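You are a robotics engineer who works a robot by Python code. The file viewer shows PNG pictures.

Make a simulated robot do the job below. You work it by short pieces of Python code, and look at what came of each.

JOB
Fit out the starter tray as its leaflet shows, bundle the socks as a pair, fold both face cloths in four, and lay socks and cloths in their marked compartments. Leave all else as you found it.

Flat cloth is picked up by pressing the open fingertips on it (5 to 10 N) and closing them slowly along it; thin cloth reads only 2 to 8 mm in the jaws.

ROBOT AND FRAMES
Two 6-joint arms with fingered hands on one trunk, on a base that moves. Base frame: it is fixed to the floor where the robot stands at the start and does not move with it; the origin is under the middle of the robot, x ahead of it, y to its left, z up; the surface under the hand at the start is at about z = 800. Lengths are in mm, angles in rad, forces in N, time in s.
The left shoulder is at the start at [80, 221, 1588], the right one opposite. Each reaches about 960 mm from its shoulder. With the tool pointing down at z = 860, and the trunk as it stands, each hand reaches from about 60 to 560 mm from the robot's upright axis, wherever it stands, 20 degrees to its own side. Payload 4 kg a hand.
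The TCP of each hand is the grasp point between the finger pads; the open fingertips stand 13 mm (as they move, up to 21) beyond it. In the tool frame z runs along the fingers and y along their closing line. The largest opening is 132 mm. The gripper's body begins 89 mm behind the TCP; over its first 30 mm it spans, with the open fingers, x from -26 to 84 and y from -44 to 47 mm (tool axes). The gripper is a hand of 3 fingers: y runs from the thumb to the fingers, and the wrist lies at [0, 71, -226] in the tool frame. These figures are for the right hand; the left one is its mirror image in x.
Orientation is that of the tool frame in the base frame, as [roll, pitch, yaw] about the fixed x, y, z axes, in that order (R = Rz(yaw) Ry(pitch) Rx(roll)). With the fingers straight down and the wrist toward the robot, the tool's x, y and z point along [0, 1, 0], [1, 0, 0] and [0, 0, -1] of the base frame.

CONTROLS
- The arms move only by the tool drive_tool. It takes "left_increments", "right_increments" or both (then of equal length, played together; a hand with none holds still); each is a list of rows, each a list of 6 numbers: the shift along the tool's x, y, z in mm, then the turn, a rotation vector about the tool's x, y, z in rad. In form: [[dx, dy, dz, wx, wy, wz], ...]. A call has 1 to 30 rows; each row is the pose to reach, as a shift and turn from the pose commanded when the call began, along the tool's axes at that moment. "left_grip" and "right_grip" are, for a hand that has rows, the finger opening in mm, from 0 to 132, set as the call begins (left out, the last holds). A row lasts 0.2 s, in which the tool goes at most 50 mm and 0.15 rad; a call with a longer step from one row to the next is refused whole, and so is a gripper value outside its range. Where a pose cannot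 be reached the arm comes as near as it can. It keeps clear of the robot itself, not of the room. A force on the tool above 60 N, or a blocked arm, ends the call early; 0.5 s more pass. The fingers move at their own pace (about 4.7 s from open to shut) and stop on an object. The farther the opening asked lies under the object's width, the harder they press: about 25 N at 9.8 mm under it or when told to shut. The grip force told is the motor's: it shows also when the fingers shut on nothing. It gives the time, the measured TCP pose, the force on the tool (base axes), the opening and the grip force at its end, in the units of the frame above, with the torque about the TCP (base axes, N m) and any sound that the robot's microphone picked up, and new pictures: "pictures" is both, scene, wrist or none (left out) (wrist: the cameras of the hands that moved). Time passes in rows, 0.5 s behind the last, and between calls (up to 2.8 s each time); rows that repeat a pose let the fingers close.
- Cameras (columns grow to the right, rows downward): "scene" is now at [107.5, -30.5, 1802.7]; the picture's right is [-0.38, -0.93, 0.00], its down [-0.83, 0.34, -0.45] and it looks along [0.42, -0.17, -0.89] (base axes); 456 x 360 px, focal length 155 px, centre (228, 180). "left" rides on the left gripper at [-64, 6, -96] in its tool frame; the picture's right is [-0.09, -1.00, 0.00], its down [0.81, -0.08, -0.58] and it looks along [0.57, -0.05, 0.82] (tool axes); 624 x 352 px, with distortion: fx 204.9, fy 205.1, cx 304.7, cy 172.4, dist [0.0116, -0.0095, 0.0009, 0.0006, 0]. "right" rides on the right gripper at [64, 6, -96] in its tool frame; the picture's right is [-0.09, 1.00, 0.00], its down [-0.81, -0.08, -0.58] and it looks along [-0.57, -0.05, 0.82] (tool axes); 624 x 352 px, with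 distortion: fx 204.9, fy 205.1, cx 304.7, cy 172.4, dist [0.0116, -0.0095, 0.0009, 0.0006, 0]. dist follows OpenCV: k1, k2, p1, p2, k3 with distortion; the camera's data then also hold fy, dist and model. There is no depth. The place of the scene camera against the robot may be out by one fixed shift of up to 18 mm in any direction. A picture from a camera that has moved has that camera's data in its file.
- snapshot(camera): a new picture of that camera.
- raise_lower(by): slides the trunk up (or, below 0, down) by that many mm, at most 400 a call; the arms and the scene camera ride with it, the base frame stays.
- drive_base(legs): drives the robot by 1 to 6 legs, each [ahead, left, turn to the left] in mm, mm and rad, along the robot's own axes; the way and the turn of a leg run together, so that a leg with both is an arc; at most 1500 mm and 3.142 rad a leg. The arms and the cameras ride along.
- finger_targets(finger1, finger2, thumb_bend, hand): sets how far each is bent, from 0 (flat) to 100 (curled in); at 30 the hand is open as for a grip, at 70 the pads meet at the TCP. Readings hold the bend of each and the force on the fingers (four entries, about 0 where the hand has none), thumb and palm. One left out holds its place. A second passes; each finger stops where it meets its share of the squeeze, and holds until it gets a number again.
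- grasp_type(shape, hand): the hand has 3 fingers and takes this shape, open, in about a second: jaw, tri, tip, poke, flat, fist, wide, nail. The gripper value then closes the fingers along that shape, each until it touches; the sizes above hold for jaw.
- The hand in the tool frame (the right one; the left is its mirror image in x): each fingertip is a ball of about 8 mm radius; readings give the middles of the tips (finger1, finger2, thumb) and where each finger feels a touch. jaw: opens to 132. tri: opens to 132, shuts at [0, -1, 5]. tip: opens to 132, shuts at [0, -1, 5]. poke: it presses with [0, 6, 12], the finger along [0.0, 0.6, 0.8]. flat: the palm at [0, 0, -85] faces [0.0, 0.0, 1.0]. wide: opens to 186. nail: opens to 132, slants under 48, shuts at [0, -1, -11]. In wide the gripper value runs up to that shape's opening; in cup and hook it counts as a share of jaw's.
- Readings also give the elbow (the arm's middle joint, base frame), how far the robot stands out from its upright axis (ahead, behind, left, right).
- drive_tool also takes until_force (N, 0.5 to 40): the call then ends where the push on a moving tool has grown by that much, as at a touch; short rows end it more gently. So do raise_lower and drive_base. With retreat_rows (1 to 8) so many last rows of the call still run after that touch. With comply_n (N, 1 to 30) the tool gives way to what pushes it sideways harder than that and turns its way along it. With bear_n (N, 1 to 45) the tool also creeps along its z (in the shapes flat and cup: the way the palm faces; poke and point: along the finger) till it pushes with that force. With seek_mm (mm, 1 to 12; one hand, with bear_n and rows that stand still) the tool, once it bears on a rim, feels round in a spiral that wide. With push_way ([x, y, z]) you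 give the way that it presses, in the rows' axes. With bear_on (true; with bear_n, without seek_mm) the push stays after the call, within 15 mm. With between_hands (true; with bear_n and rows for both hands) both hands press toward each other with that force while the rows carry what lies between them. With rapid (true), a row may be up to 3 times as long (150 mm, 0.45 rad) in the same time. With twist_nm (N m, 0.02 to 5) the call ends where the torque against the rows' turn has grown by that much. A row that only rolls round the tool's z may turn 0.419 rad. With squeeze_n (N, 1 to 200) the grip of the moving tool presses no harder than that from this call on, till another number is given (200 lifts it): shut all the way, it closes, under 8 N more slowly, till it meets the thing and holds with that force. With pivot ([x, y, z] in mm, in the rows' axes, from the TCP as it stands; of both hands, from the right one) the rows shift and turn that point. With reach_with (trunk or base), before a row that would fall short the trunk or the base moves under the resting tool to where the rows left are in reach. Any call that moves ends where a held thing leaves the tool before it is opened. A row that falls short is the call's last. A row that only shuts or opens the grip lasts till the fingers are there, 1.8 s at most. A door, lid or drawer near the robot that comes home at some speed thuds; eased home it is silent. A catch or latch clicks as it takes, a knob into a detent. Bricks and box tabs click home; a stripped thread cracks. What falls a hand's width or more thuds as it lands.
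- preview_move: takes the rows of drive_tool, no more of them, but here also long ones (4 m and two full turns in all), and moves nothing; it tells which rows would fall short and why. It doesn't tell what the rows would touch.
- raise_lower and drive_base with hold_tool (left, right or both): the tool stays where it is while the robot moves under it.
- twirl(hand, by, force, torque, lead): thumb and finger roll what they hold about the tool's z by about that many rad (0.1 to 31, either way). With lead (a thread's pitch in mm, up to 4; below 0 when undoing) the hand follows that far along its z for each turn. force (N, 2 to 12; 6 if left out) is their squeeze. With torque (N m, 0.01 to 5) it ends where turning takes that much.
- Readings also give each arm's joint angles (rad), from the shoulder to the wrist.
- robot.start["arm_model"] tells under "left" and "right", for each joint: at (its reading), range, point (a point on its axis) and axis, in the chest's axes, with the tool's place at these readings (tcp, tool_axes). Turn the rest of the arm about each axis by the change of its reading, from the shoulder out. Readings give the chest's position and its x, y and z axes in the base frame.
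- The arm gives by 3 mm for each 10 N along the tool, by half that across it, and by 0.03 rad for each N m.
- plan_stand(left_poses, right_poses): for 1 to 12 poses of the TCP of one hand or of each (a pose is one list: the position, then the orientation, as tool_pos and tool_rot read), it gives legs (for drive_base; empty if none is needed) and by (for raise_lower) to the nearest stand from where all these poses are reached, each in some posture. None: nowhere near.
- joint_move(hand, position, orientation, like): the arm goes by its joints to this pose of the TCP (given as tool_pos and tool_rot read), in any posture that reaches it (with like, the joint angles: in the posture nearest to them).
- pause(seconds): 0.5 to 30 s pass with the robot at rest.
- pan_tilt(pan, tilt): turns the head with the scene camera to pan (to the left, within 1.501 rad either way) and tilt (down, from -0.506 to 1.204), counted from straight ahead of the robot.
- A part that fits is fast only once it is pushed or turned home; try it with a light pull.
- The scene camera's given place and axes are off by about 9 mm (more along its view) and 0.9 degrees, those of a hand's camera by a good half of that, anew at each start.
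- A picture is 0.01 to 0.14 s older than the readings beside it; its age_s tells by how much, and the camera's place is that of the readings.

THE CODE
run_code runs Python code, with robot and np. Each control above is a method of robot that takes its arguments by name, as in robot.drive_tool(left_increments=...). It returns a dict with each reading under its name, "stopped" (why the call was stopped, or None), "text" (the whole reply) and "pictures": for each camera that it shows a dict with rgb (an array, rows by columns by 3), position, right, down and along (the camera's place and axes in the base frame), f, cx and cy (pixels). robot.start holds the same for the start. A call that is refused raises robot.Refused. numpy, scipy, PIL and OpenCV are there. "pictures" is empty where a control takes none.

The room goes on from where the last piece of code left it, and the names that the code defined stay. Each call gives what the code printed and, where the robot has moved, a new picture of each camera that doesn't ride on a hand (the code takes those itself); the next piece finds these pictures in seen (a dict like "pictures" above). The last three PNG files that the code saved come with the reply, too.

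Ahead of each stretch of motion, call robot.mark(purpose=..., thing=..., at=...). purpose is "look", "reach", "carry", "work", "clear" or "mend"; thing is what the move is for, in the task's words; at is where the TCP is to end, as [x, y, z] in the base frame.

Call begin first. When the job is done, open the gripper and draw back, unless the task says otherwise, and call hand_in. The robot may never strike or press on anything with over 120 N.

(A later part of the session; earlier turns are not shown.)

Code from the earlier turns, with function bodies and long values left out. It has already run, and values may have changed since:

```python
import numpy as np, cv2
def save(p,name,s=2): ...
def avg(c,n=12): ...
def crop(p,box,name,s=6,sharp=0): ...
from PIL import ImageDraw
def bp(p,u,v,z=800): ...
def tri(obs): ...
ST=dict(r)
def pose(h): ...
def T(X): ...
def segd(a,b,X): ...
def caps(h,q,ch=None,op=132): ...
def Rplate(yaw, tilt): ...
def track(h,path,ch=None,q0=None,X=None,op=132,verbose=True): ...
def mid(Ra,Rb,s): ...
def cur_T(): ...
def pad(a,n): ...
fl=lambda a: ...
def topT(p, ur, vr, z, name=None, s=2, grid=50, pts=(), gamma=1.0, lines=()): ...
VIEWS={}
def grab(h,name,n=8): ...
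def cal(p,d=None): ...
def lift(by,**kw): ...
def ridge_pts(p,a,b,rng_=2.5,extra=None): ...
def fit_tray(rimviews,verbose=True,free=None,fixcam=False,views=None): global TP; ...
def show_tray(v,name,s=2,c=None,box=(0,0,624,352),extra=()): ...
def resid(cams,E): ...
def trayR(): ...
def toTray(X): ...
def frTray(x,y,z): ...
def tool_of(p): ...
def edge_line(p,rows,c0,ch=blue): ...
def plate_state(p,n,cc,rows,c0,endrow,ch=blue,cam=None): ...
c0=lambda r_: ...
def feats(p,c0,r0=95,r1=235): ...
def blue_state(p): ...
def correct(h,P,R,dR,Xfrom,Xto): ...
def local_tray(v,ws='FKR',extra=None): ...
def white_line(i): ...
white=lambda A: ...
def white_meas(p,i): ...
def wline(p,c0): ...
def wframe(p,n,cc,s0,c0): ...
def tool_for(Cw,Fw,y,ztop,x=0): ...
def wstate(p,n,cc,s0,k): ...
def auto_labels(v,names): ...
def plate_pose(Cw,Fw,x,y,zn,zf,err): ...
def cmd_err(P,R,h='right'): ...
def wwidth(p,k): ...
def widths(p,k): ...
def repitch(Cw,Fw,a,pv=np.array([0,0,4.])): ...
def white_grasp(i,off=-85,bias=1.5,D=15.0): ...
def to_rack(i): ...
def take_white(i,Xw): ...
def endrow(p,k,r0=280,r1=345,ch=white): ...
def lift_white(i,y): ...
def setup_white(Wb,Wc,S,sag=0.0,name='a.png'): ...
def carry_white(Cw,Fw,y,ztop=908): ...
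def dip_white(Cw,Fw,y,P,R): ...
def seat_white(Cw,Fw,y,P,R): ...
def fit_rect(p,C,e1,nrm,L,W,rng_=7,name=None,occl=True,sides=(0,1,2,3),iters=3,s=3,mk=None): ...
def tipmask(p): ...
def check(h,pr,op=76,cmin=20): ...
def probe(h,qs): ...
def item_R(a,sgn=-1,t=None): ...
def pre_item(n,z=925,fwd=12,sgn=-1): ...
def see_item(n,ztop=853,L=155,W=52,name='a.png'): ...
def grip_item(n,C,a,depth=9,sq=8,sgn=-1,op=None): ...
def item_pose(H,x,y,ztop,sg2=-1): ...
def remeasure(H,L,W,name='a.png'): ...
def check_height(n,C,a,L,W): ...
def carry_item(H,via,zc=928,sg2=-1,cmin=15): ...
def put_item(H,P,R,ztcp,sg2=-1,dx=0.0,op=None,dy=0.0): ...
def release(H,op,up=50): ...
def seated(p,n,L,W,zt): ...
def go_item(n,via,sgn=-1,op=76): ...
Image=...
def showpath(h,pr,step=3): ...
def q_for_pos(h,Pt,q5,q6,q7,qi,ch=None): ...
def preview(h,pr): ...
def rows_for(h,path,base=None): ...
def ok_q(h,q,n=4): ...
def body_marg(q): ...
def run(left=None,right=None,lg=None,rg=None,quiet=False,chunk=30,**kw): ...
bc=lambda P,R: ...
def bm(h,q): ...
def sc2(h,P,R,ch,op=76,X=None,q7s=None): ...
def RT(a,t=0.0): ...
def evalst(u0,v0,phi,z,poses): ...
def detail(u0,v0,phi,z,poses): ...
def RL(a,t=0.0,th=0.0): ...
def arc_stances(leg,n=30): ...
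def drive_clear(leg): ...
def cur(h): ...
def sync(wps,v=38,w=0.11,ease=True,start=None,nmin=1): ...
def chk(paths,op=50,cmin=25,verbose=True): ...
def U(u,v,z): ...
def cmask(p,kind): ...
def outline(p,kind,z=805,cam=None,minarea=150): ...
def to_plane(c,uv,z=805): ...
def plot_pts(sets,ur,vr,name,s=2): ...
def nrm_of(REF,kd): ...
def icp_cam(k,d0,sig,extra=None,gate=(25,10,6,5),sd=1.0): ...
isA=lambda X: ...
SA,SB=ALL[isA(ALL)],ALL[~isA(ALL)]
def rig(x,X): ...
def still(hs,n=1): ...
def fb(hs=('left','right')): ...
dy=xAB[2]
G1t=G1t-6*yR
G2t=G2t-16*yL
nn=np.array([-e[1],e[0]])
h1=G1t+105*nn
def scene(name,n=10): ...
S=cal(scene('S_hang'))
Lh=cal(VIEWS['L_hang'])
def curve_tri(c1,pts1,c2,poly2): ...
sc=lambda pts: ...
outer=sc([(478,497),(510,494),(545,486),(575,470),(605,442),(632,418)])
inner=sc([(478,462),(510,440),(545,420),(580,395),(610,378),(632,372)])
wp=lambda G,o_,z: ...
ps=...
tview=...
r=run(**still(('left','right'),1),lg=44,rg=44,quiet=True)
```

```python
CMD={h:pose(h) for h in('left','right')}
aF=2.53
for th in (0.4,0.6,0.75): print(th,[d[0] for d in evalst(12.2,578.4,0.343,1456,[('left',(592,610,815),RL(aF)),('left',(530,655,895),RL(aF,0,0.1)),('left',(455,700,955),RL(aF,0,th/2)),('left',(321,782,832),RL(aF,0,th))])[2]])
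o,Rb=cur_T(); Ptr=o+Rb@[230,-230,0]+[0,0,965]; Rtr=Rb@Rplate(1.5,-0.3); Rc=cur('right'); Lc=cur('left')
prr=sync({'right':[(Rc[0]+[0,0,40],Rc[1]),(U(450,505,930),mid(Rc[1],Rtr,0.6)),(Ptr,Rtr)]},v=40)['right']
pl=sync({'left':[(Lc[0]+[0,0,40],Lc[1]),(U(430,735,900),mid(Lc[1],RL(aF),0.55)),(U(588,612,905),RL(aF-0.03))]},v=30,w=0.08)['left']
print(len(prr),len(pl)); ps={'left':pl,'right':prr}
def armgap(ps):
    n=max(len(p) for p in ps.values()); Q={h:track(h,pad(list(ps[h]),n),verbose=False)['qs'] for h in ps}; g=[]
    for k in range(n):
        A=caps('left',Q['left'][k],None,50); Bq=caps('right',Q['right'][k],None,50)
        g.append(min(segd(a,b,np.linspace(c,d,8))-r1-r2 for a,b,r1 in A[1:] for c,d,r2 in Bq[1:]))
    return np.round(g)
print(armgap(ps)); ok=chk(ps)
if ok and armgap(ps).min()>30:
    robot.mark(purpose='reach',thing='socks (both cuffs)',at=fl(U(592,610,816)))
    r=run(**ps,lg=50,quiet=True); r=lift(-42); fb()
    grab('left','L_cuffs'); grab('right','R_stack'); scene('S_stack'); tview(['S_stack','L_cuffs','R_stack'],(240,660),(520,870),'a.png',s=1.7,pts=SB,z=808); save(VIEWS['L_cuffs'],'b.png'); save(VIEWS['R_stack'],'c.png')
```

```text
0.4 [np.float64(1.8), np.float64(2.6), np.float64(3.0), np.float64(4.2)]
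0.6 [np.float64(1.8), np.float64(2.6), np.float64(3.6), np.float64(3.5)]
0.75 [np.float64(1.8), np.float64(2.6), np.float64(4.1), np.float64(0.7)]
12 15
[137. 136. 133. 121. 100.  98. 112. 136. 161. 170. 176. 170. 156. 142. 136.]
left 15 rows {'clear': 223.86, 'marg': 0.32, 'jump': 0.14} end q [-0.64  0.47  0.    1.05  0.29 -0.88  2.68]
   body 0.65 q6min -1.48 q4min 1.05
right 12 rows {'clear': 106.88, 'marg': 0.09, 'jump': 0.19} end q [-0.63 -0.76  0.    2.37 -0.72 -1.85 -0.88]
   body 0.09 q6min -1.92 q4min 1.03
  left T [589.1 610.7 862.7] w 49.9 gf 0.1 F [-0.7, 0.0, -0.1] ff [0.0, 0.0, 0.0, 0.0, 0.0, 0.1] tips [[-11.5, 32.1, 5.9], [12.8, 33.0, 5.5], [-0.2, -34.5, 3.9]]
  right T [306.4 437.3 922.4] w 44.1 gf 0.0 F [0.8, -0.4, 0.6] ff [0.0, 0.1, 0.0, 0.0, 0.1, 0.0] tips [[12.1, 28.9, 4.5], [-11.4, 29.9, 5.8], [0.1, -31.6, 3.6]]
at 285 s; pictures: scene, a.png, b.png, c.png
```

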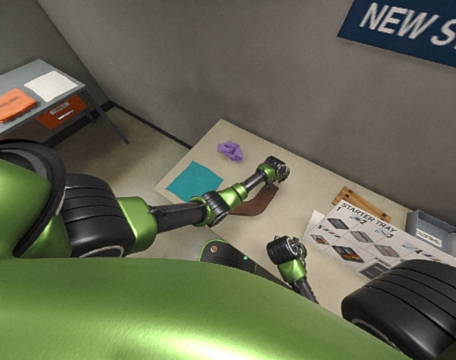

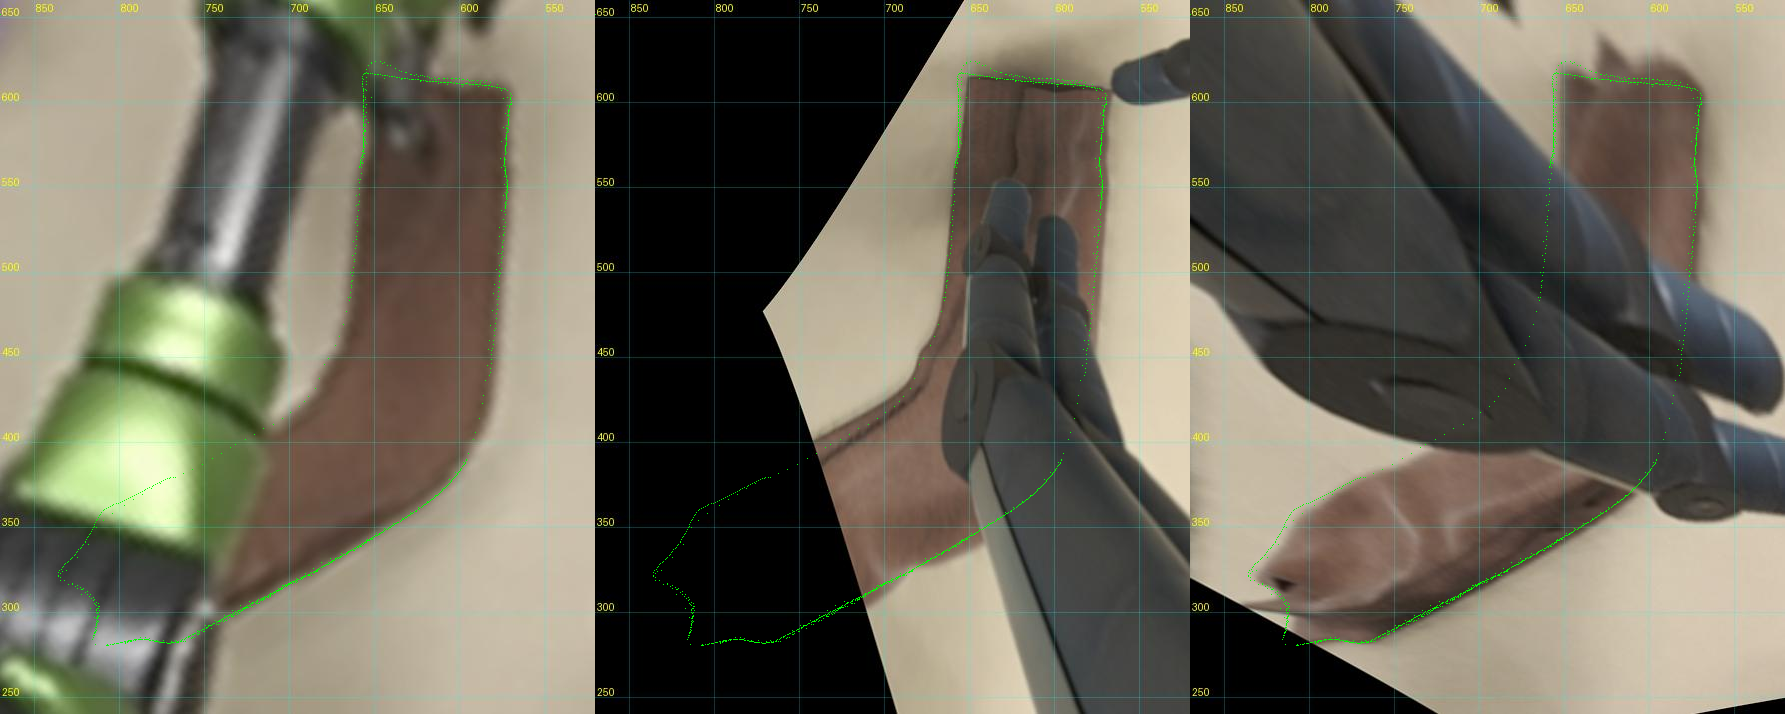

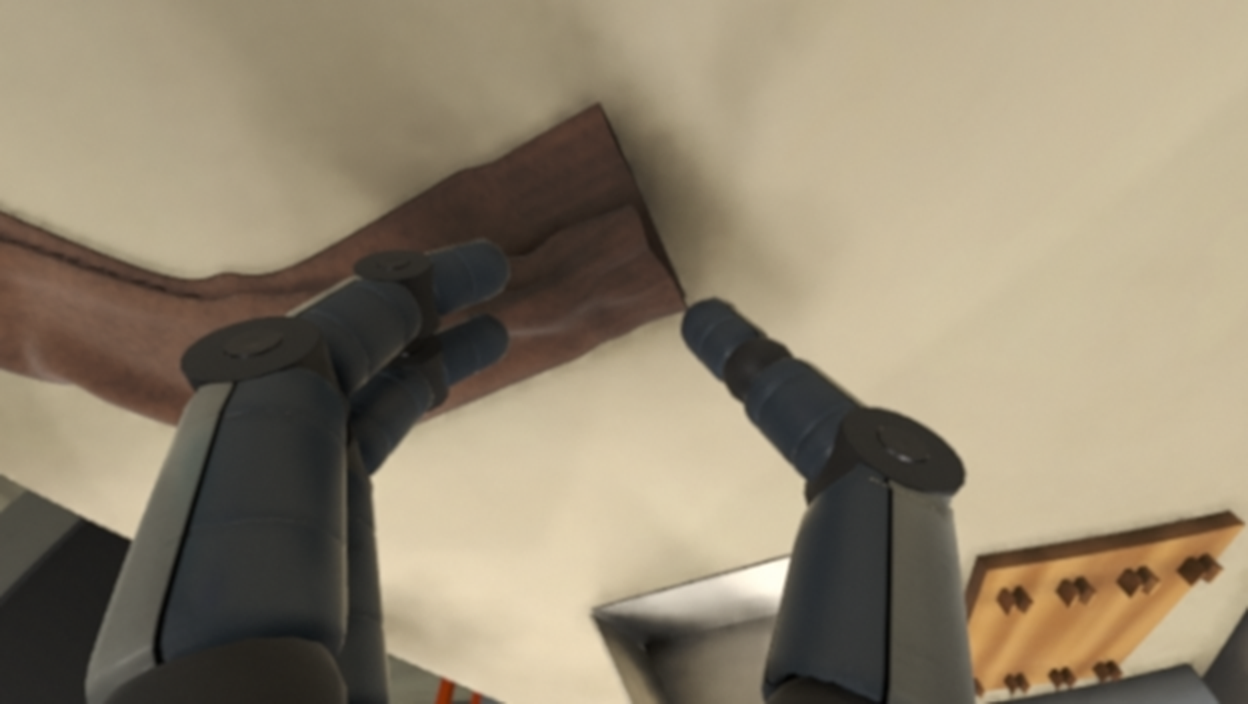

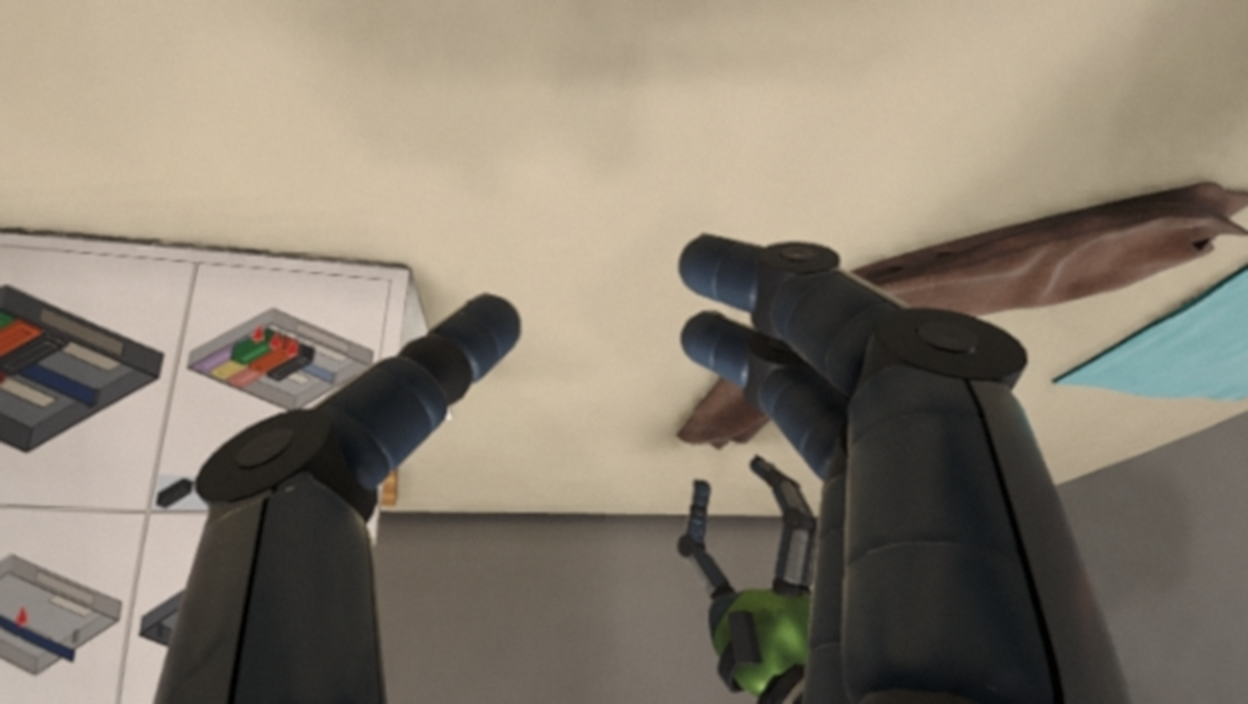

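```python
def pinch(tg,z0=822,bear=7,sq=20,v=(24,14),hi=18,nb=3):
    """tg: hand -> ((u,v),R)"""
    ps=sync({h:[(U(*g,z0+hi),R_),(U(*g,z0),R_)] for h,(g,R_) in tg.items()},v=list(v)); assert chk(ps,op=50,verbose=False)
    r=run(**ps,quiet=True); assert r['stopped'] is None, r['text']
    hs=tuple(tg); r=run(**still(hs,nb),bear_n=bear,quiet=True); fb(hs)
    for h in hs: grab(h,'press_'+h,4)
    r=run(**still(hs,7),**{h[0]+'g':0 for h in hs},bear_n=bear,squeeze_n=sq,quiet=True); fb(hs); print('t',r['time'],r['stopped'])
    for h in hs: grab(h,'pinch_'+h,6); P,R_=pose(h); CMD[h]=(P+R_[:,2]*0.3*ST[h+'_force'][2],R_)
    return r
r=pinch({'left':((590,602),RL(2.5))},z0=822)
save(VIEWS['press_left'],'a.png'); save(VIEWS['pinch_left'],'b.png'); p=grab('right','R_x'); crop(p,(300,170,440,290),'c.png',8)
```

```text
left T [591.1 600.4 817.3] w 50.3 gf 0.0 F [-2.1, 1.8, 7.1] ff [0.0, 0.0, 0.0, 0.1, 0.0, 0.1] tips [[-11.7, 33.5, 6.0], [12.3, 34.2, 4.8], [-0.2, -34.5, 3.9]]
  left T [590.9 601.2 816.3] w 1.2 gf 19.6 F [-4.0, 2.0, 6.0] ff [0.1, 0.1, 0.0, 0.1, 0.0, 0.0] tips [[-12.3, 4.1, 6.0], [11.7, 20.8, 3.1], [0.2, 4.9, 0.2]]
t 291.8 None
at 292 s; pictures: scene, a.png, b.png, c.png
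```

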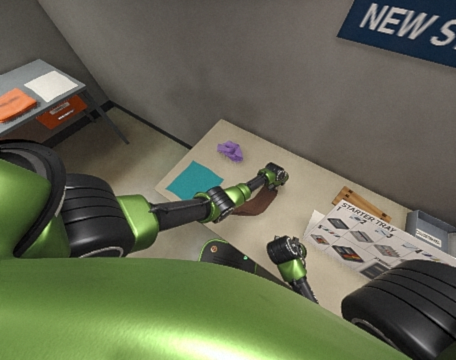

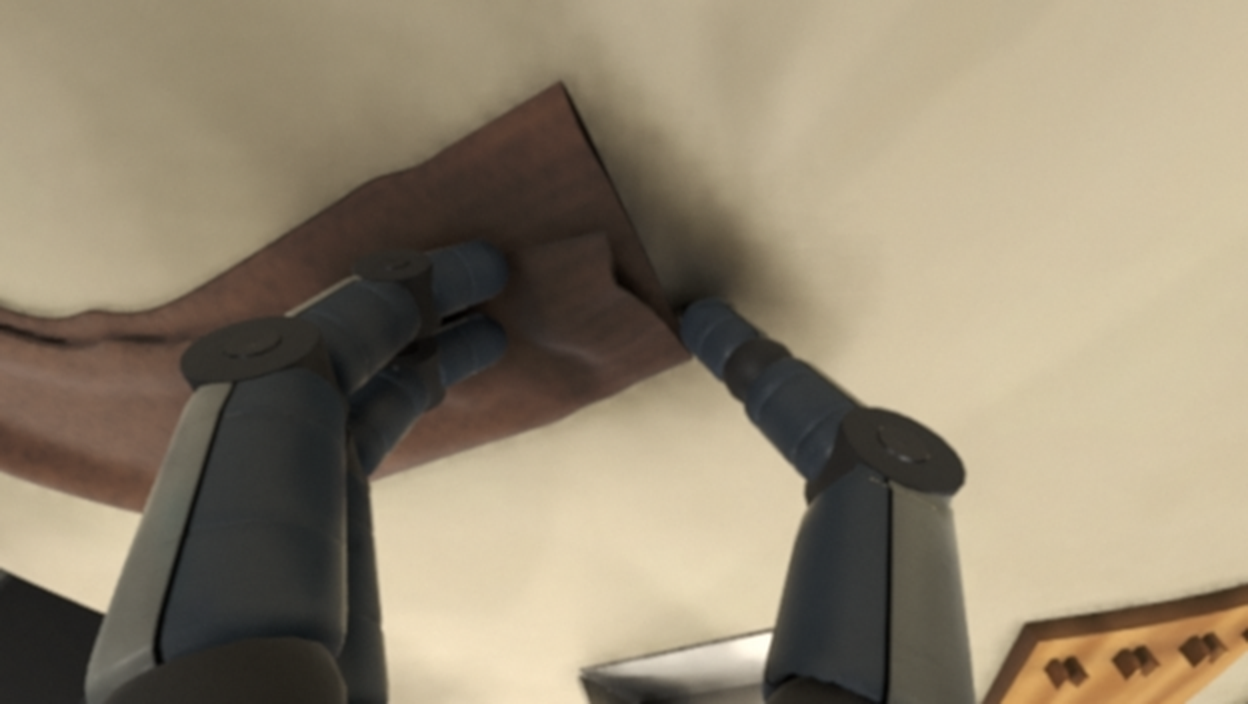

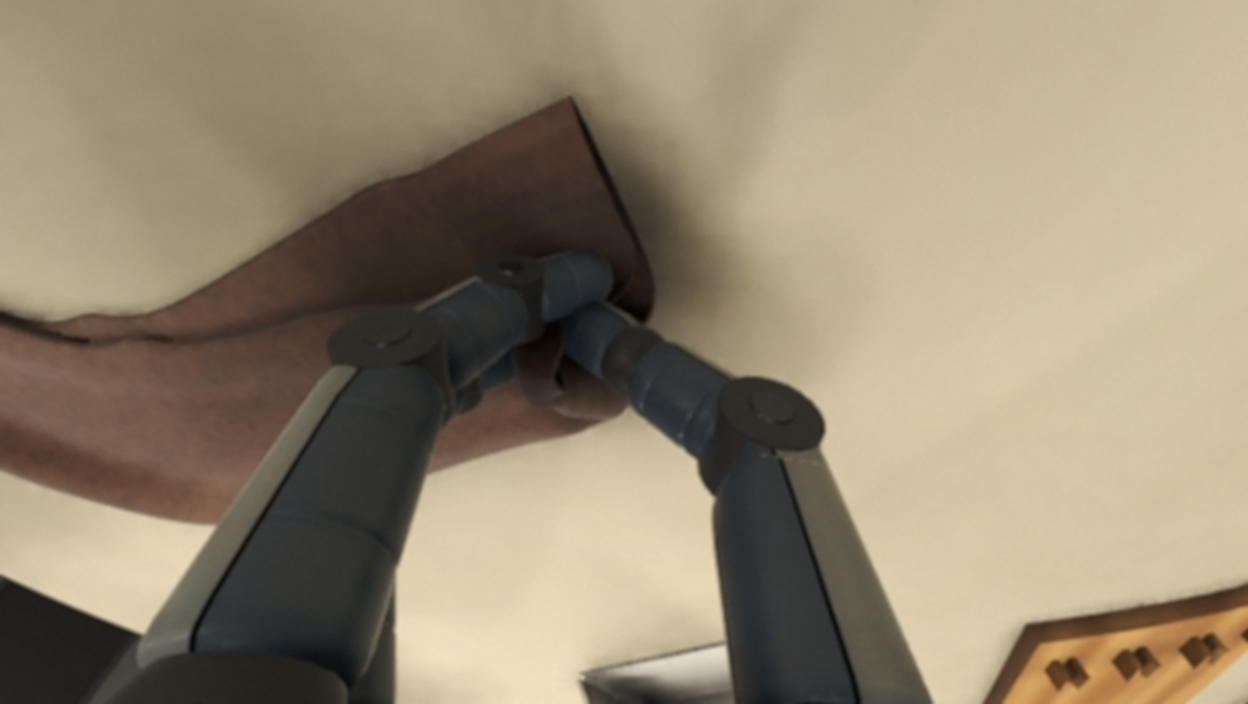

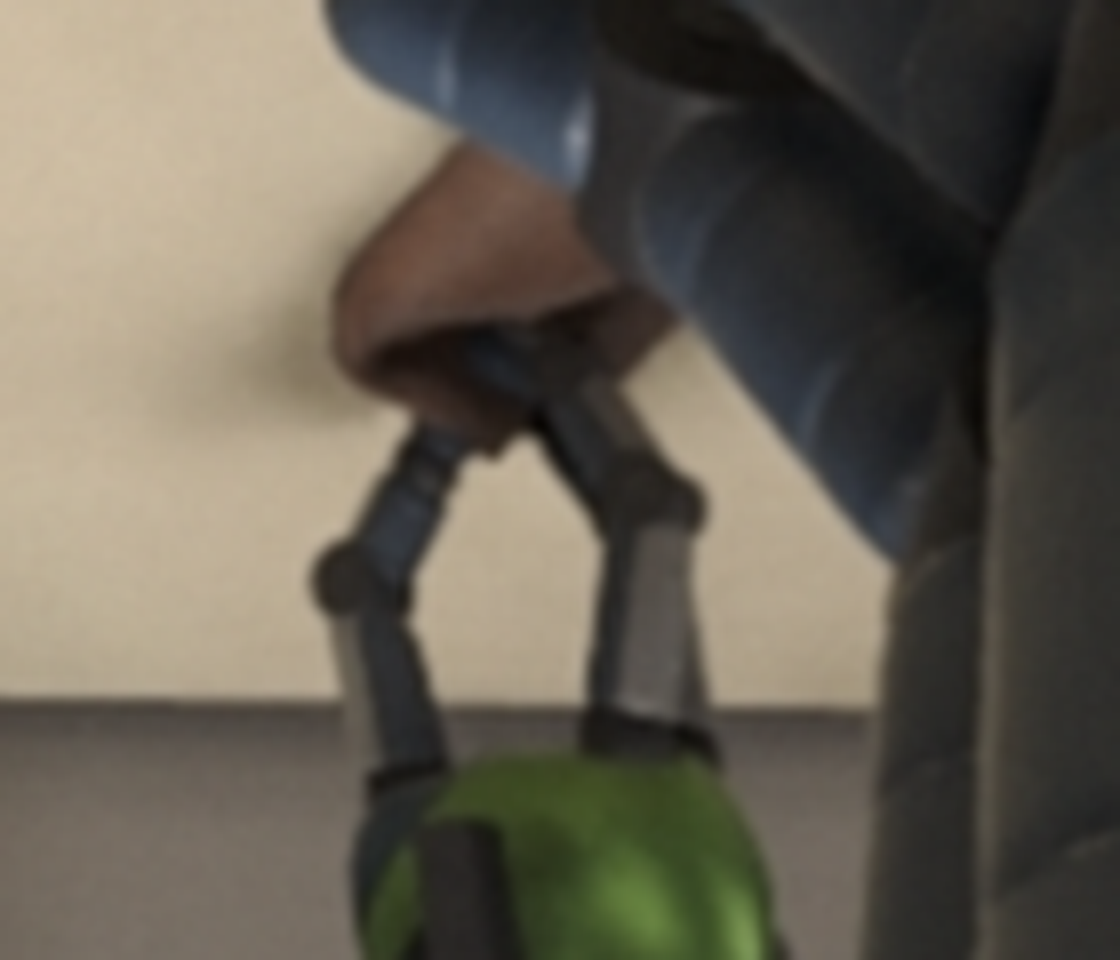

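```python
robot.mark(purpose='work',thing='socks: fold cuffs to toes',at=fl(U(321,782,832)))
A0=np.array([590,602.]); A1=np.array([323,778.]); dF=(A1-A0)
ps=sync({'left':[(U(*(A0+0.03*dF),838),RL(2.5,0,0.02)),(U(*(A0+0.14*dF),872),RL(2.51,0,0.08))]},v=[12,20])
if chk(ps): r=run(**ps,quiet=True); fb(('left',))
save(grab('left','L_x'),'a.png'); p=grab('right','R_x'); crop(p,(300,150,460,300),'c.png',7); crop(scene('S_x'),(190,140,320,240),'b.png',8)
```

```text
left 6 rows {'clear': 224.4, 'marg': 0.32, 'jump': 0.13} end q [-0.62  0.3   0.    1.32  0.32 -0.9   2.68]
   body 1.15 q6min -0.9 q4min 0.81
  left T [551.9 626.7 870.8] w 0.0 gf 20.0 F [-1.0, 0.5, -1.1] ff [0.1, 0.0, 0.0, 0.0, 0.1, 0.0] tips [[-12.3, 4.1, 6.0], [12.3, 20.3, 2.9], [-0.1, 4.1, 0.8]]
at 294 s; pictures: scene, a.png, c.png, b.png
```

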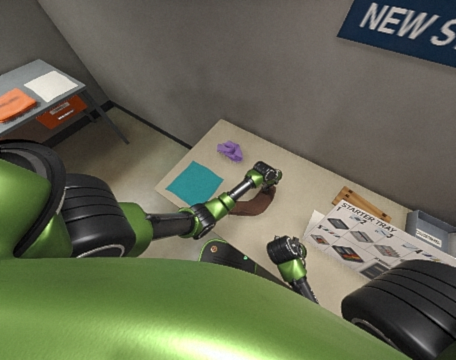

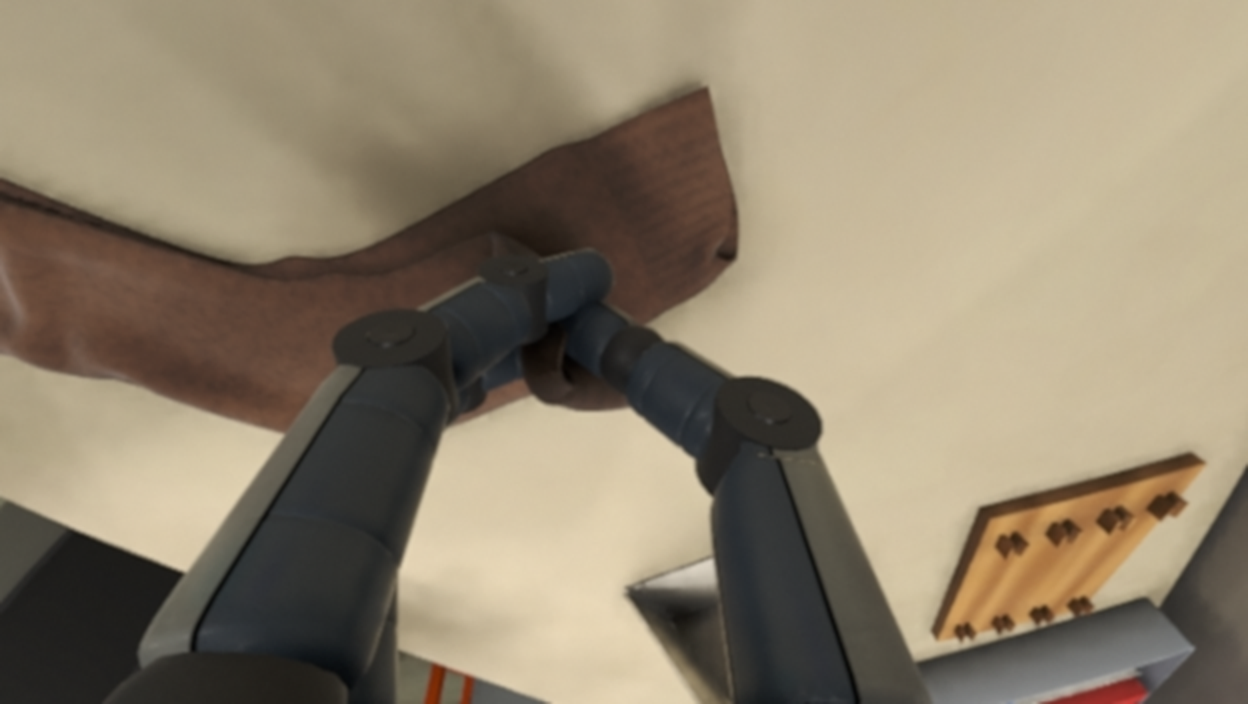

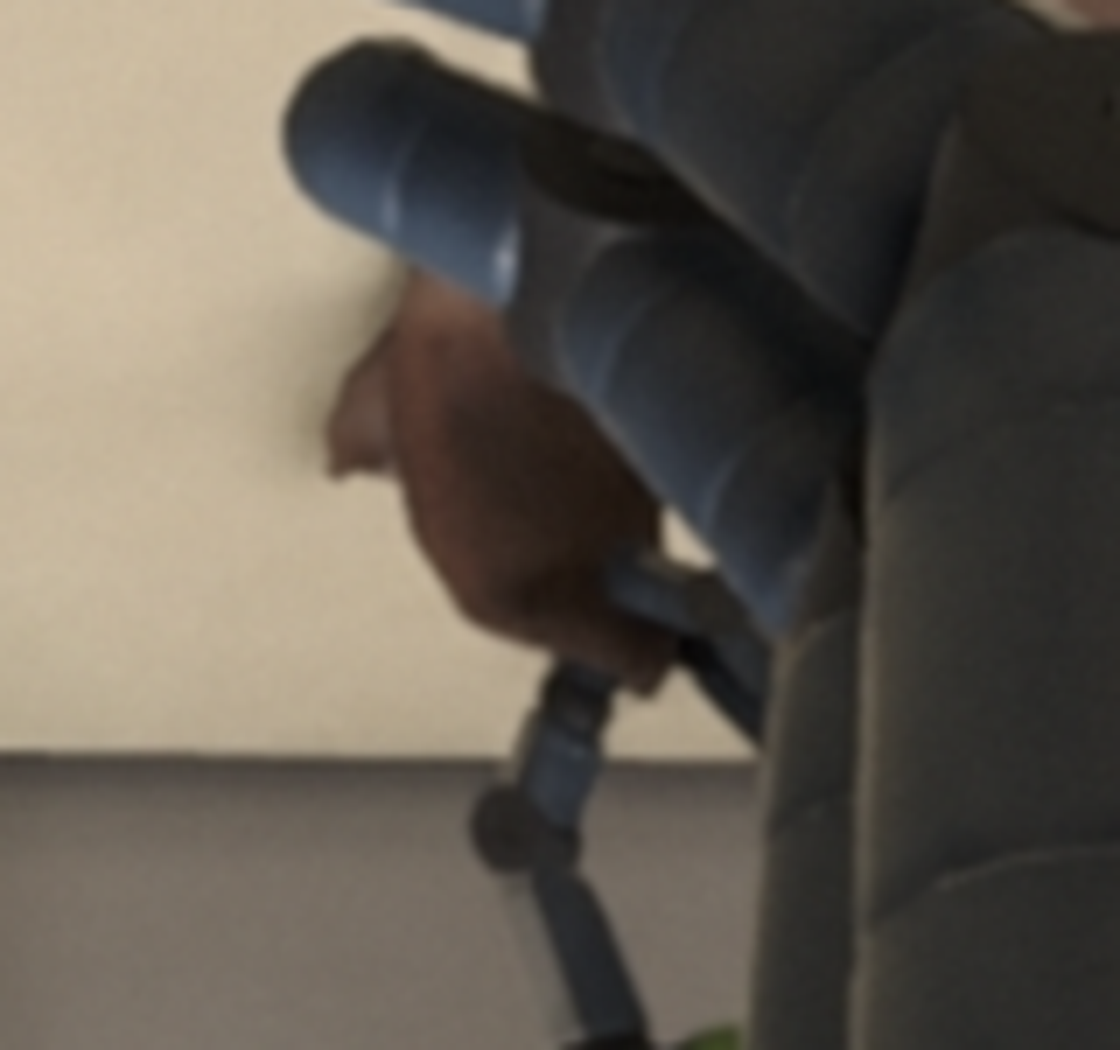

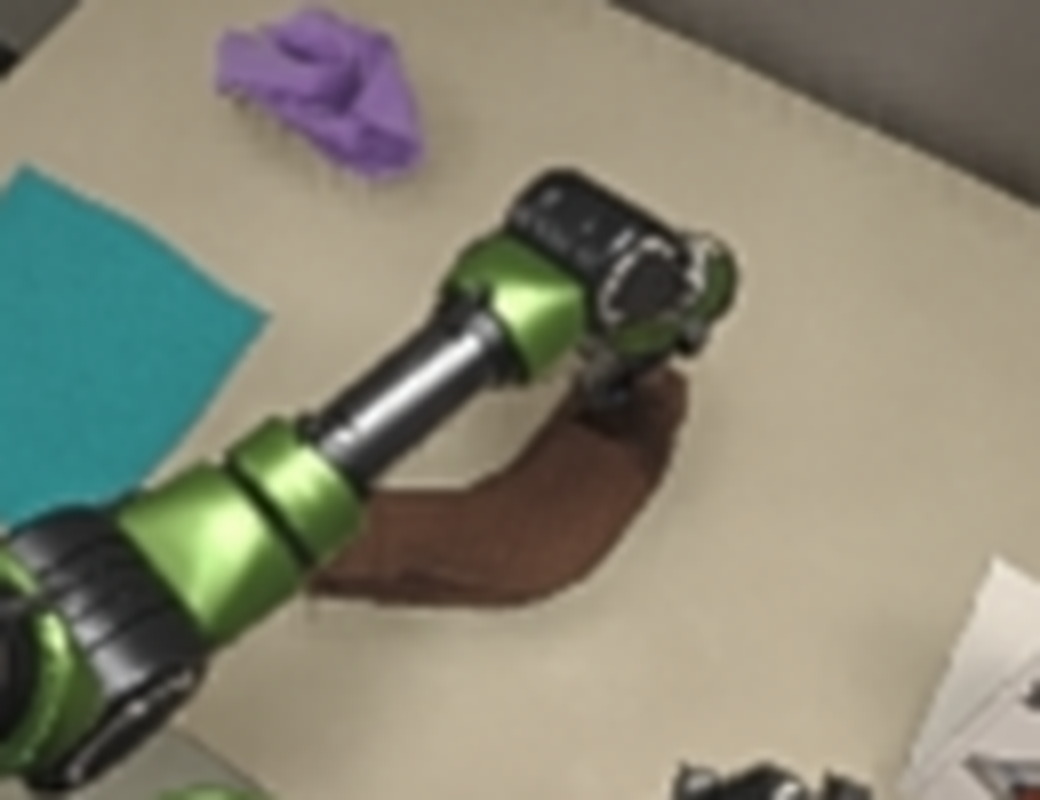

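```python
A1=np.array([326,776.]); dF=A1-A0
ps=sync({'left':[(U(*(A0+0.32*dF),918),RL(2.52,0,0.2)),(U(*(A0+0.52*dF),942),RL(2.53,0,0.33)),(U(*(A0+0.78*dF),895),RL(2.53,0,0.5)),(U(*A1,838),RL(2.53,0,0.62))]},v=[26,26,26,20],w=0.08)
if chk(ps): r=run(**ps,quiet=True); fb(('left',))
save(grab('left','L_x'),'a.png'); p=grab('right','R_x'); crop(p,(380,50,624,230),'c.png',5); scene('S_x'); tview(['S_x','L_x'],(240,660),(520,900),'b.png',s=1.9,pts=SB,z=812)
```

```text
left 15 rows {'clear': 247.54, 'marg': 0.32, 'jump': 0.18} end q [ 0.08 -0.49  0.    1.78  1.44 -1.    1.41]
   body 0.31 q6min -1.0 q4min 1.41
  left T [325.  775.1 835.7] w 0.0 gf 20.1 F [-1.0, 0.7, -0.6] ff [0.0, 0.0, 0.0, 0.1, 0.1, 0.0] tips [[-11.7, 2.7, 5.7], [11.9, 19.3, 2.5], [-0.1, 4.1, 0.8]]
at 297 s; pictures: scene, a.png, c.png, b.png
```

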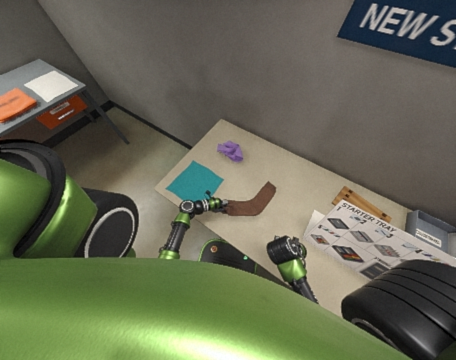

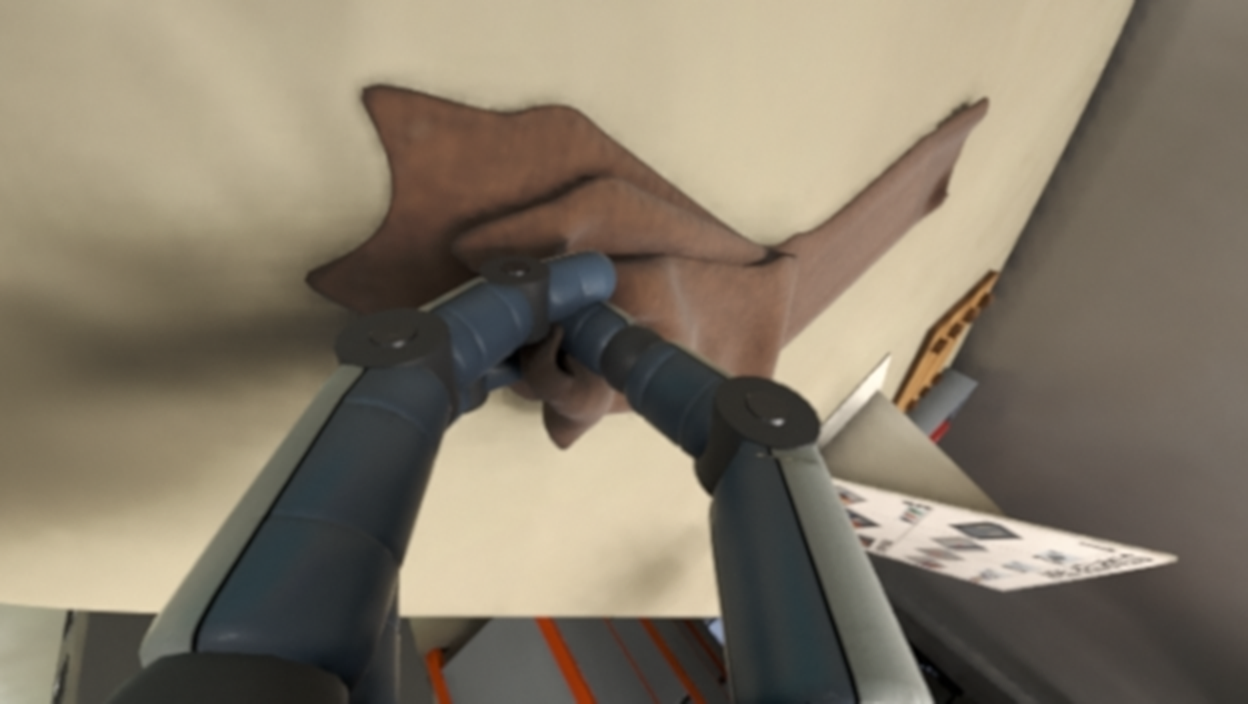

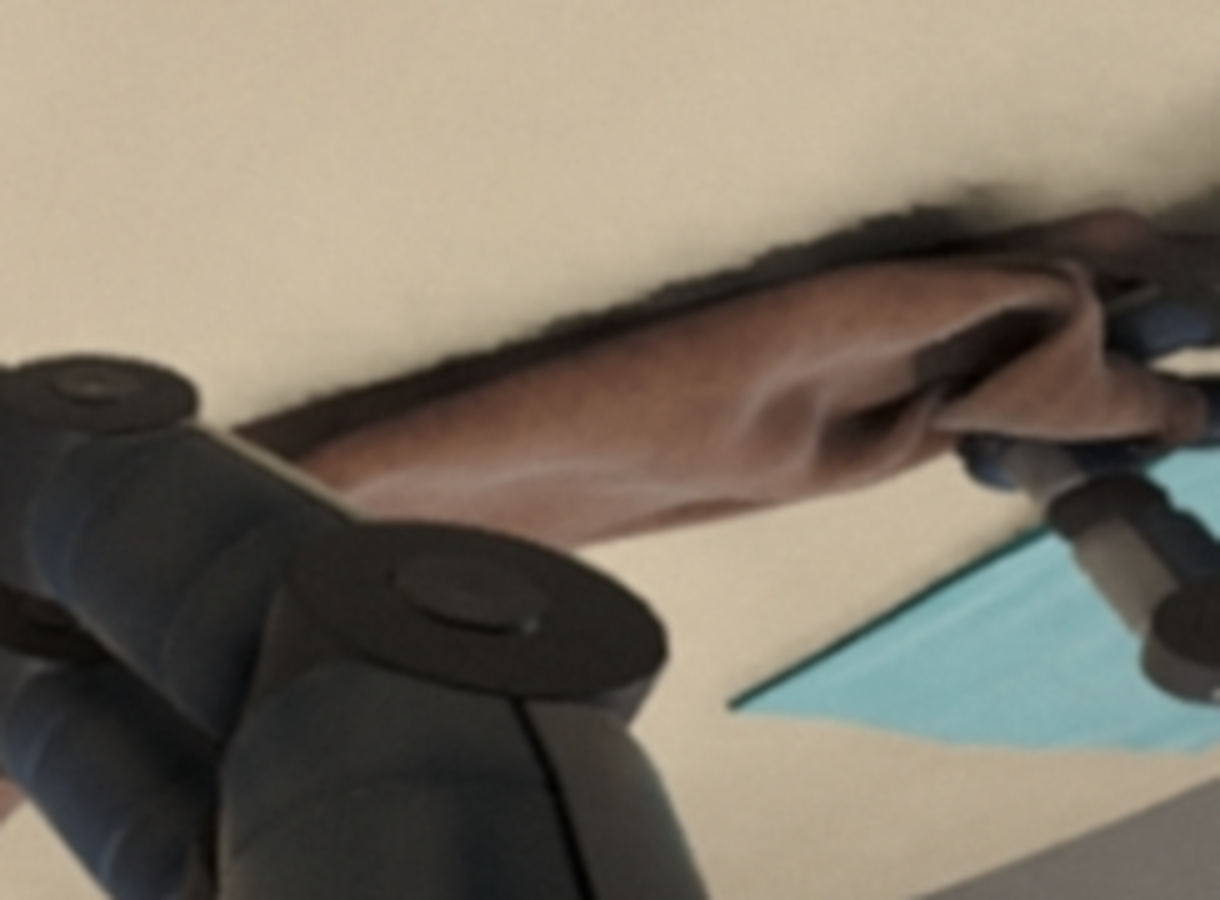

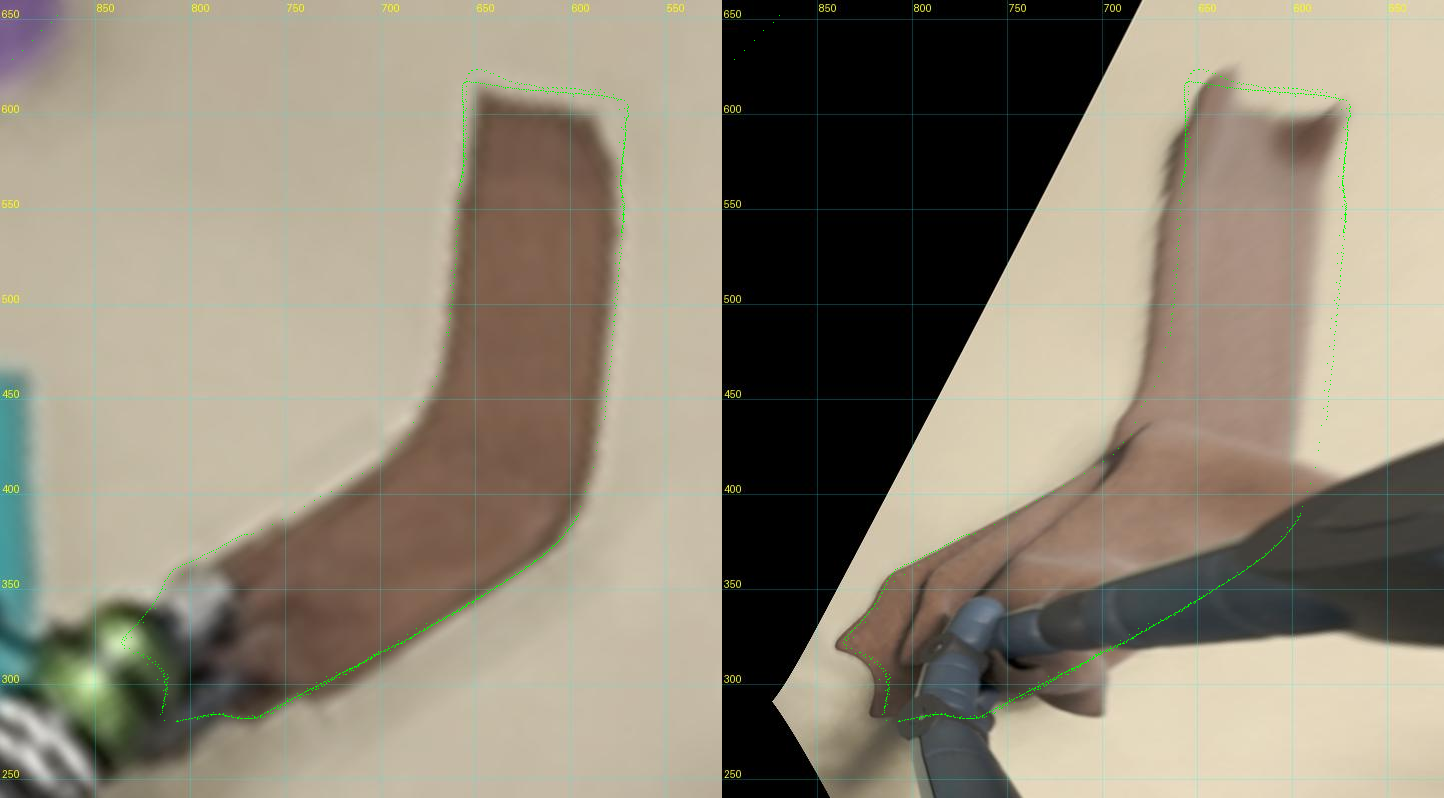

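```python
CMD['left']=pose('left'); Pc,Rc=CMD['left']
robot.mark(purpose='clear',thing='top sock',at=fl(Pc+[0,0,40]))
r=run(left=[(Pc+[0,0,1],Rc),(Pc+[0,0,2],Rc),(Pc+[0,0,4],Rc),(Pc+[0,0,7],Rc),(Pc+[0,0,10],Rc)],lg=34,quiet=True); fb(('left',))
save(grab('left','L_x'),'a.png')
Pc,Rc=cur('left')
ps=sync({'left':[(Pc-30*Rc[:,2],Rc),(U(440,705,895),RL(2.52,0,0.25)),(U(580,615,862),RL(2.5))]},v=36,w=0.1)
if chk(ps):
    robot.mark(purpose='reach',thing='lower sock cuff',at=fl(U(585,612,816))); r=run(**ps,lg=40,quiet=True); fb(('left',))
save(grab('left','L_y'),'c.png'); grab('right','R_x'); scene('S_x'); tview(['S_x','L_y','R_x'],(240,660),(520,900),'b.png',s=1.6,pts=SB,z=808)
```

```text
left T [324.5 775.6 845.3] w 34.7 gf 0.1 F [-0.7, 0.7, -0.5] ff [0.0, 0.0, 0.0, 0.1, 0.1, 0.0] tips [[-11.7, 24.7, 5.4], [12.6, 24.3, 5.0], [0.0, -26.0, 3.5]]
left 11 rows {'clear': 229.4, 'marg': 0.32, 'jump': 0.29} end q [-0.63  0.45  0.    1.08  0.29 -0.89  2.68]
   body 0.13 q6min -1.08 q4min 1.08
  left T [579.7 615.3 860.4] w 40.6 gf 0.1 F [-0.6, 0.7, -0.1] ff [0.0, 0.0, 0.0, 0.1, 0.1, 0.1] tips [[-12.3, 28.1, 4.7], [12.6, 27.5, 6.1], [-0.5, -29.8, 4.0]]
at 301 s; pictures: scene, a.png, c.png, b.png
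```

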